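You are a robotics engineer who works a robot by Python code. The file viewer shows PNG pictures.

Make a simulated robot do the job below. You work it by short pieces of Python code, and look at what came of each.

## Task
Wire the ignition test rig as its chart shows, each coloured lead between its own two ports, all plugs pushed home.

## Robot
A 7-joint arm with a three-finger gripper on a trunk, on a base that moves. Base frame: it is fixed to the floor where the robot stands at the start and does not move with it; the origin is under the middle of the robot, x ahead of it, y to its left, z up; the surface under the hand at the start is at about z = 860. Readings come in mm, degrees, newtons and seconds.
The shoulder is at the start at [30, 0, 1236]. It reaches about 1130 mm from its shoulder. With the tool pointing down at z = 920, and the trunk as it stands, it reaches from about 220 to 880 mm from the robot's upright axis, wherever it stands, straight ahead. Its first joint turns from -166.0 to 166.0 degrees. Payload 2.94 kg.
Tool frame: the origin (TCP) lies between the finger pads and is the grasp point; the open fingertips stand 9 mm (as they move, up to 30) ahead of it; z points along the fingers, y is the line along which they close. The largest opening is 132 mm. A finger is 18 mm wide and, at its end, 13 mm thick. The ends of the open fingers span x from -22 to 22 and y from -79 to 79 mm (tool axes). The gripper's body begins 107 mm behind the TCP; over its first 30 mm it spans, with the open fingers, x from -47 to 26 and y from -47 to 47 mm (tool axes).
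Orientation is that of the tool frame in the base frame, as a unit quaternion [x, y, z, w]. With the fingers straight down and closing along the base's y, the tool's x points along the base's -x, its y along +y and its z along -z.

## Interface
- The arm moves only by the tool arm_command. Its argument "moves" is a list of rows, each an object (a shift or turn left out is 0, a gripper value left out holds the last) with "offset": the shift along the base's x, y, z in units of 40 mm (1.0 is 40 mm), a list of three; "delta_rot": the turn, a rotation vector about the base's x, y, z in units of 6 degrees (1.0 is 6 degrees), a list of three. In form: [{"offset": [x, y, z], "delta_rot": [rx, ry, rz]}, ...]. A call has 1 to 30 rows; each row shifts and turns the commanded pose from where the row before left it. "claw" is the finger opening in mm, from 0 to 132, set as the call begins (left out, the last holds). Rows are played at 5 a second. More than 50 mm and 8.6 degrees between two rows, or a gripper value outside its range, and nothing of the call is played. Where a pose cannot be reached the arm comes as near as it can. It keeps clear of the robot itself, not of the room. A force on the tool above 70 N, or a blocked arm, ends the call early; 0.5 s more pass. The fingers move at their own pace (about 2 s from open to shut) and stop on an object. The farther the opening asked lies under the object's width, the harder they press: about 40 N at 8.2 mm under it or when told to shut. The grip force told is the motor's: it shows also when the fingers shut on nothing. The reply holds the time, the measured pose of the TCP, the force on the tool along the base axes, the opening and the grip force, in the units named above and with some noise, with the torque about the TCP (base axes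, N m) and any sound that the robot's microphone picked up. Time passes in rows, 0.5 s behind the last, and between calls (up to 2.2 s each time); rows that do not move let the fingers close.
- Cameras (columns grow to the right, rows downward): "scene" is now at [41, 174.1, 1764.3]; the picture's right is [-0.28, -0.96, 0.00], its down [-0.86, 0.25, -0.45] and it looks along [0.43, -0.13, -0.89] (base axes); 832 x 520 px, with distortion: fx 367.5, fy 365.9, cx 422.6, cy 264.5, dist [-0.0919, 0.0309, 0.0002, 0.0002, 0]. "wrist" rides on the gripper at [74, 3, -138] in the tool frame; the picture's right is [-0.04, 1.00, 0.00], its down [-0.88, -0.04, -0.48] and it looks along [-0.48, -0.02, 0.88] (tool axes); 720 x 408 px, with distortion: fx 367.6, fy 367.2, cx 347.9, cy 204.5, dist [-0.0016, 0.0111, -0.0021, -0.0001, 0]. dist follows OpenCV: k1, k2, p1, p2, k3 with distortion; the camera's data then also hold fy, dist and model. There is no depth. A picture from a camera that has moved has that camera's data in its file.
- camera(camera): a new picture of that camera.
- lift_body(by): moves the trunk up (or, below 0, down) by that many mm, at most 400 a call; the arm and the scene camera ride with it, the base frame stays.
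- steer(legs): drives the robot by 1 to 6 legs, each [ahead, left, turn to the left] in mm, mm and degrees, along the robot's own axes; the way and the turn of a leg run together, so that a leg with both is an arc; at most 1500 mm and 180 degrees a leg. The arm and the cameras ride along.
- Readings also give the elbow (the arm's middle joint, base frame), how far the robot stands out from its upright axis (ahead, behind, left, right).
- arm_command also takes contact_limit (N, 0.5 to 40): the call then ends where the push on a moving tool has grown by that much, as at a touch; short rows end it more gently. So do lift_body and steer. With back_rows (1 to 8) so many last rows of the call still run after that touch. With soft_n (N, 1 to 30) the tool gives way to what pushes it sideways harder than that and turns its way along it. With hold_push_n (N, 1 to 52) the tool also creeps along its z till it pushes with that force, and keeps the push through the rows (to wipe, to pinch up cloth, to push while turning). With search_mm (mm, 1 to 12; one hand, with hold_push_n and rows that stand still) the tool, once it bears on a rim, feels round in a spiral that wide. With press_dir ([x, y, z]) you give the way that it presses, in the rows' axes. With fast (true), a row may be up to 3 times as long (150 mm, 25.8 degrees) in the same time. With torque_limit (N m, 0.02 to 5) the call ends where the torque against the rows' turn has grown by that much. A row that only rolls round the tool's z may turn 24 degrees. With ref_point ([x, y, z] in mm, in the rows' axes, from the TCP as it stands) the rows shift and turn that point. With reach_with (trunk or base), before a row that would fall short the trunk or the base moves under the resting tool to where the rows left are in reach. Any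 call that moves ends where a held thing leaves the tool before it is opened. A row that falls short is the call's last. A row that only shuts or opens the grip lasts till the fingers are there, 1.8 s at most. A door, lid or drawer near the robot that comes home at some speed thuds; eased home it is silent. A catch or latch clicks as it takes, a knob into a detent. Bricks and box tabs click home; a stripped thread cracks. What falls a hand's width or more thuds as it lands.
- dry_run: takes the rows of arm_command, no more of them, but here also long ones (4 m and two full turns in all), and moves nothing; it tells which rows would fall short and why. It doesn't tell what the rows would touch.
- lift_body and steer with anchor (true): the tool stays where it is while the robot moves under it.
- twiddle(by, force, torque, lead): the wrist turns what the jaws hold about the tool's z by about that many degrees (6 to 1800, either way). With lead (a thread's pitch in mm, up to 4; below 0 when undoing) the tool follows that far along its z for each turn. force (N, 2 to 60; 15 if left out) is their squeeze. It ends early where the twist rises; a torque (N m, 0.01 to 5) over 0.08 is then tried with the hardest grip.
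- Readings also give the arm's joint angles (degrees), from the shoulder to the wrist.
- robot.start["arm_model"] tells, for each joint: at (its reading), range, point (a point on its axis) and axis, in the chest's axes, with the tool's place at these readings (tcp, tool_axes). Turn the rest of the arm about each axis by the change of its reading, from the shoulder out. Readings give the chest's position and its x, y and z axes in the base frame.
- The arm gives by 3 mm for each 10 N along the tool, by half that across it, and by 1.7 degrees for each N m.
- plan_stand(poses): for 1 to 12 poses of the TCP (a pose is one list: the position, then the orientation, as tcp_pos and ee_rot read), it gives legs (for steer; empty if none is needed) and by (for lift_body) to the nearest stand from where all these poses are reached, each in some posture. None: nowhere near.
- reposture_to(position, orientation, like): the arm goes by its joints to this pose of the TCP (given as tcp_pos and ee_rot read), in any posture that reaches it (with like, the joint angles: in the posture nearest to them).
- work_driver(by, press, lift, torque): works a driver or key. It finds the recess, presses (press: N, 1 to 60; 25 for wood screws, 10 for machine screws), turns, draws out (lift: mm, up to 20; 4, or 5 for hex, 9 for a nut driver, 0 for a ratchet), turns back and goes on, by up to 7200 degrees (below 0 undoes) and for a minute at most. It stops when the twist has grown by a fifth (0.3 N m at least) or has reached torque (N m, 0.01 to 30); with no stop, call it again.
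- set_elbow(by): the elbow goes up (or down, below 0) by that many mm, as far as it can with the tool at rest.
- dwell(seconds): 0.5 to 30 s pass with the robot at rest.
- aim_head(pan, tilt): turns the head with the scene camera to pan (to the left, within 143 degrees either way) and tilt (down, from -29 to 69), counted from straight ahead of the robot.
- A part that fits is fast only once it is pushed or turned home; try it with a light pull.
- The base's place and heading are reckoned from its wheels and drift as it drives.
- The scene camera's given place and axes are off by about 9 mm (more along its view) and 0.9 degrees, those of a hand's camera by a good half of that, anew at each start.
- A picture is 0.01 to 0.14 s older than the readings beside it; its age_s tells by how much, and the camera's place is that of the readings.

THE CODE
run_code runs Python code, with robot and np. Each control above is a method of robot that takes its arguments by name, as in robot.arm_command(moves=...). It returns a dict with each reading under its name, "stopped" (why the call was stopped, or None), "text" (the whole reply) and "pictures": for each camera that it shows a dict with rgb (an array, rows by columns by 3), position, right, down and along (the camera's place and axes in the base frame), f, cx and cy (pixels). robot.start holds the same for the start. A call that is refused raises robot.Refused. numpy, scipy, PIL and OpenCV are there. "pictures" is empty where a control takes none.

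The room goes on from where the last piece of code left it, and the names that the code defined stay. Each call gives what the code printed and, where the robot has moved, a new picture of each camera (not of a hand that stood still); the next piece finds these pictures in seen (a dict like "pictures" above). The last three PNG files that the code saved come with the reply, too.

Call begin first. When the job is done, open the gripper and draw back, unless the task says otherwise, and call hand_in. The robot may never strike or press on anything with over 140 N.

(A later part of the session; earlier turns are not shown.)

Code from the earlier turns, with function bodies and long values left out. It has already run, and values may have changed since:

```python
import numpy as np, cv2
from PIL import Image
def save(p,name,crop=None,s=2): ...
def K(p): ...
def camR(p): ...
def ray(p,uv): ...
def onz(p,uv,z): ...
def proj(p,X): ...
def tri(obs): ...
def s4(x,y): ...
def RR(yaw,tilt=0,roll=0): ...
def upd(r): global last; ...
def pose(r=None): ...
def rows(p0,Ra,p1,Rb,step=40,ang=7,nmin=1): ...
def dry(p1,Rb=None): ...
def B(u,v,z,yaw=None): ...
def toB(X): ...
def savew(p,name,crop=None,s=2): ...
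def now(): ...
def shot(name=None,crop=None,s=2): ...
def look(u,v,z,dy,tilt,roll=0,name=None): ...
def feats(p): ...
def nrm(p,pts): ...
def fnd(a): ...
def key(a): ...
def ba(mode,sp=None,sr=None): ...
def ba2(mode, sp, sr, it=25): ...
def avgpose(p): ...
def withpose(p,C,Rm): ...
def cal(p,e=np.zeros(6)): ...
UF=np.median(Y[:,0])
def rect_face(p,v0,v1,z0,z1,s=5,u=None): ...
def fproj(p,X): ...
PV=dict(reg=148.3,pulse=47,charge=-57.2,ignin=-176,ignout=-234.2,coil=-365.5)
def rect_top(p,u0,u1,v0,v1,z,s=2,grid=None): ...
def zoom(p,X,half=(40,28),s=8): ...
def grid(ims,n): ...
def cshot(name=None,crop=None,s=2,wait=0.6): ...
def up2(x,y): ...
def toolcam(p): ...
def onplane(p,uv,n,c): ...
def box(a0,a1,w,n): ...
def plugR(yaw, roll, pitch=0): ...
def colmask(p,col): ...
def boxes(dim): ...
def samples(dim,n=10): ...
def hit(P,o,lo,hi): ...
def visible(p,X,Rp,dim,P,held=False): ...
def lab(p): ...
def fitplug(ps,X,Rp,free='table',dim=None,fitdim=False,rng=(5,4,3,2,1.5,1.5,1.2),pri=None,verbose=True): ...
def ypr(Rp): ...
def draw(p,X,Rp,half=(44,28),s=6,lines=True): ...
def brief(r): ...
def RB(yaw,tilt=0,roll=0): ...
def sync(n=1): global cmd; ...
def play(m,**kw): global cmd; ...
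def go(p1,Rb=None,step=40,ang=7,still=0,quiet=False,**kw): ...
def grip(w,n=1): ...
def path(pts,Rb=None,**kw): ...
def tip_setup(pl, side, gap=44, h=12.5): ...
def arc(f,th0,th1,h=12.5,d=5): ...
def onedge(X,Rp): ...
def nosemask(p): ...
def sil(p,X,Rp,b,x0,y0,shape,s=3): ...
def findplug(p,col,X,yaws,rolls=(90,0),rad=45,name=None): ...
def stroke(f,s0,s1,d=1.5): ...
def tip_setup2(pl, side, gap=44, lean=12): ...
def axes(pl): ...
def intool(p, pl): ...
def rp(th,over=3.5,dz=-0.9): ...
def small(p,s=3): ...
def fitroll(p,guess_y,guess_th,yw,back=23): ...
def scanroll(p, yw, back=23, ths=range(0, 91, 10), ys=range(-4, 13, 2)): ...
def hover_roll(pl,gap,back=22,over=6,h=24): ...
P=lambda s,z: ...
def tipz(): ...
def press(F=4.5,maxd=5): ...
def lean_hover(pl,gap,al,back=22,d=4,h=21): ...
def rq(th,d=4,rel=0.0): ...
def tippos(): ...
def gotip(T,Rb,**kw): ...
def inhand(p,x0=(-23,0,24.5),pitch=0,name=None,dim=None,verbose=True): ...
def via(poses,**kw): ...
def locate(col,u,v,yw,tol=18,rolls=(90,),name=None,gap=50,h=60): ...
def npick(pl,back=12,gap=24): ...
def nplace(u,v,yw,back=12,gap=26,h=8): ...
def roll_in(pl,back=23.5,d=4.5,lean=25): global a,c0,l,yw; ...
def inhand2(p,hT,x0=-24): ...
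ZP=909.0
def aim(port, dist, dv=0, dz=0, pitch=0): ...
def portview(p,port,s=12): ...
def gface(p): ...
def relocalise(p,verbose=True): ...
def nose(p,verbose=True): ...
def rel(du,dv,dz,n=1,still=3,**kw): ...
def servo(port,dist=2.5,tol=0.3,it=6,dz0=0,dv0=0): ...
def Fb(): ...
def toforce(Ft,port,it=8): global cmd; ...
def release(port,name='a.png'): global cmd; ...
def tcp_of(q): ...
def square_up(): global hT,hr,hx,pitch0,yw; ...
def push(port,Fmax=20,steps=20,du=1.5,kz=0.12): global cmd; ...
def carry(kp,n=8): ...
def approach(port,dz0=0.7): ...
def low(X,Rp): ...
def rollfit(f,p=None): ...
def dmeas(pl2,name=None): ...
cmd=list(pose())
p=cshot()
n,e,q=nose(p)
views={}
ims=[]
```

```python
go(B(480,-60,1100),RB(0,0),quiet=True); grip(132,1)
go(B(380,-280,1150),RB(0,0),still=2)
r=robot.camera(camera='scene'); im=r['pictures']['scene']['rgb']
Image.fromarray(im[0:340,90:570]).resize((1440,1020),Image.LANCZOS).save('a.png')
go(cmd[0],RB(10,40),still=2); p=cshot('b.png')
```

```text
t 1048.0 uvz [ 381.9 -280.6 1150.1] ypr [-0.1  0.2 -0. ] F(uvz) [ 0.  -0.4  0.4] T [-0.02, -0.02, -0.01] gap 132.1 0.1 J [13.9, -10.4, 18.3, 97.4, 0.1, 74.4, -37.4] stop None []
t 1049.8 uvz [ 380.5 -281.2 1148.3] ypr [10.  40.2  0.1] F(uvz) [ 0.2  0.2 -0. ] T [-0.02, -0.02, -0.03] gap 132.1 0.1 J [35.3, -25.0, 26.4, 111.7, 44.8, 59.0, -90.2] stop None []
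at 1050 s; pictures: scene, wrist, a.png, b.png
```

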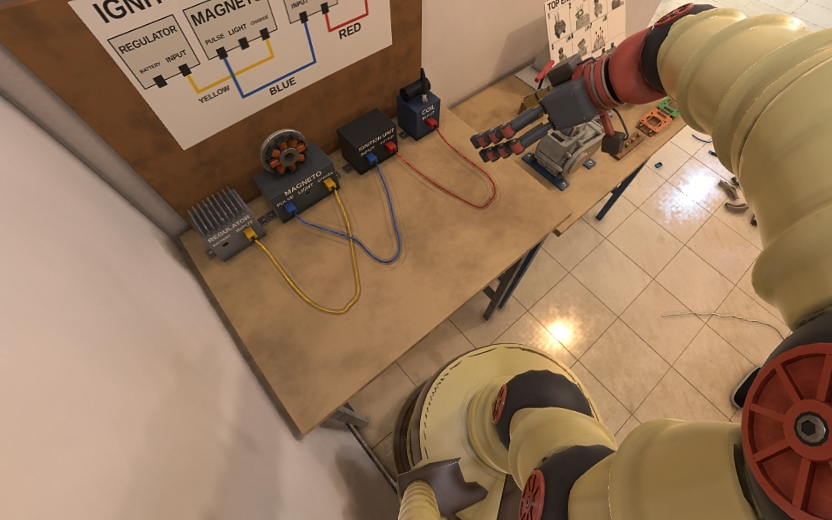

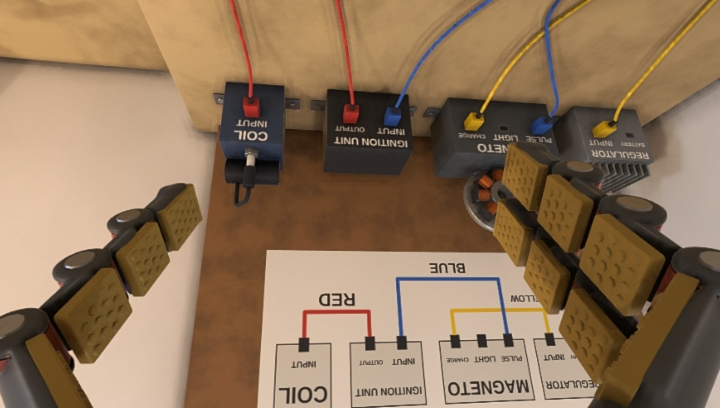

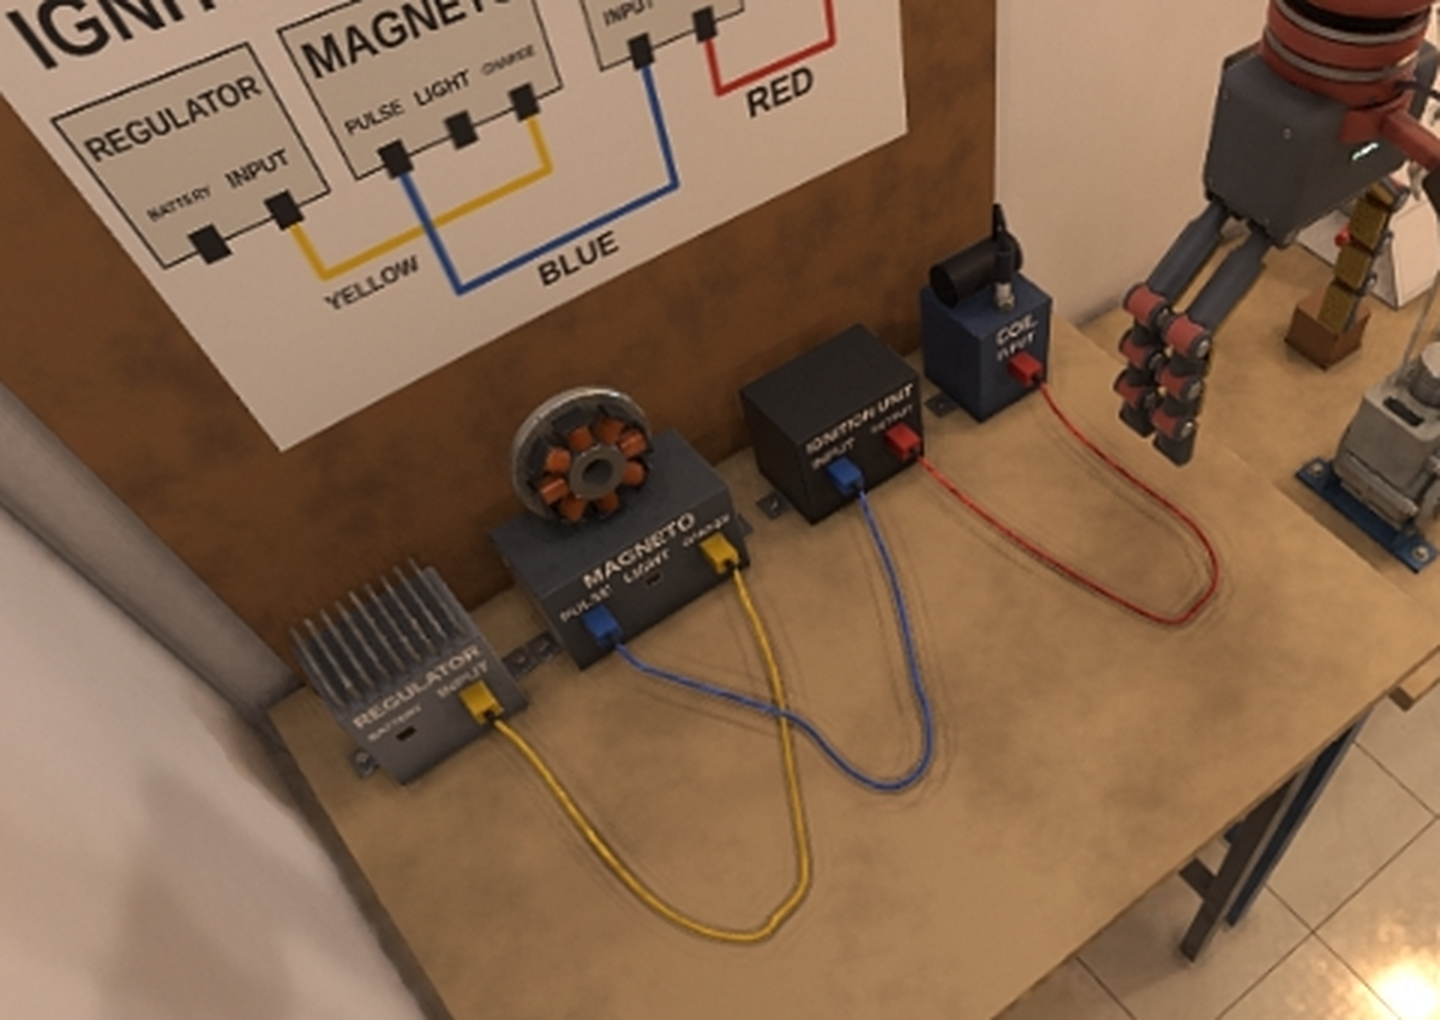

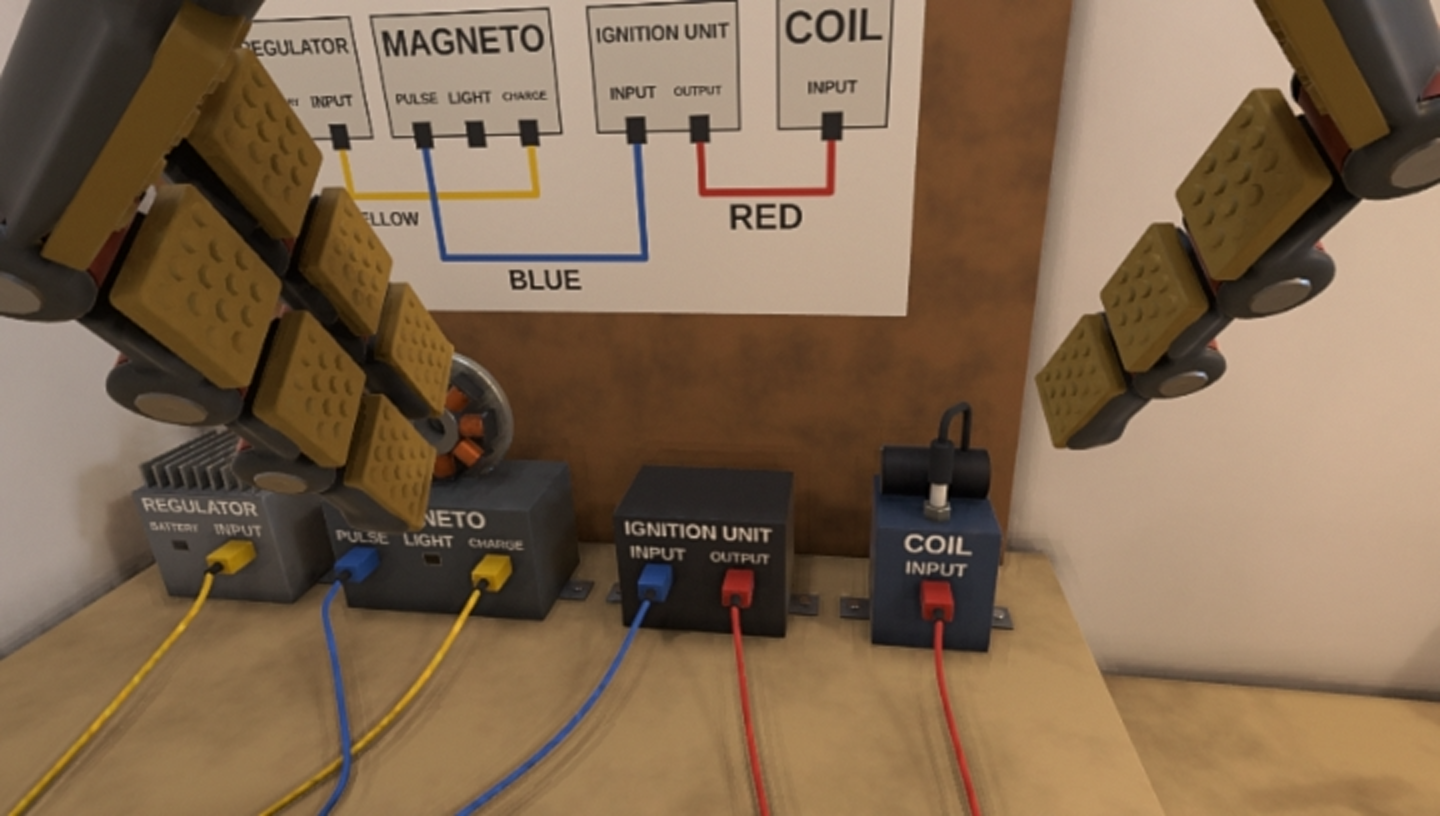

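Request:
hand_in()

```text
Handed in.
```

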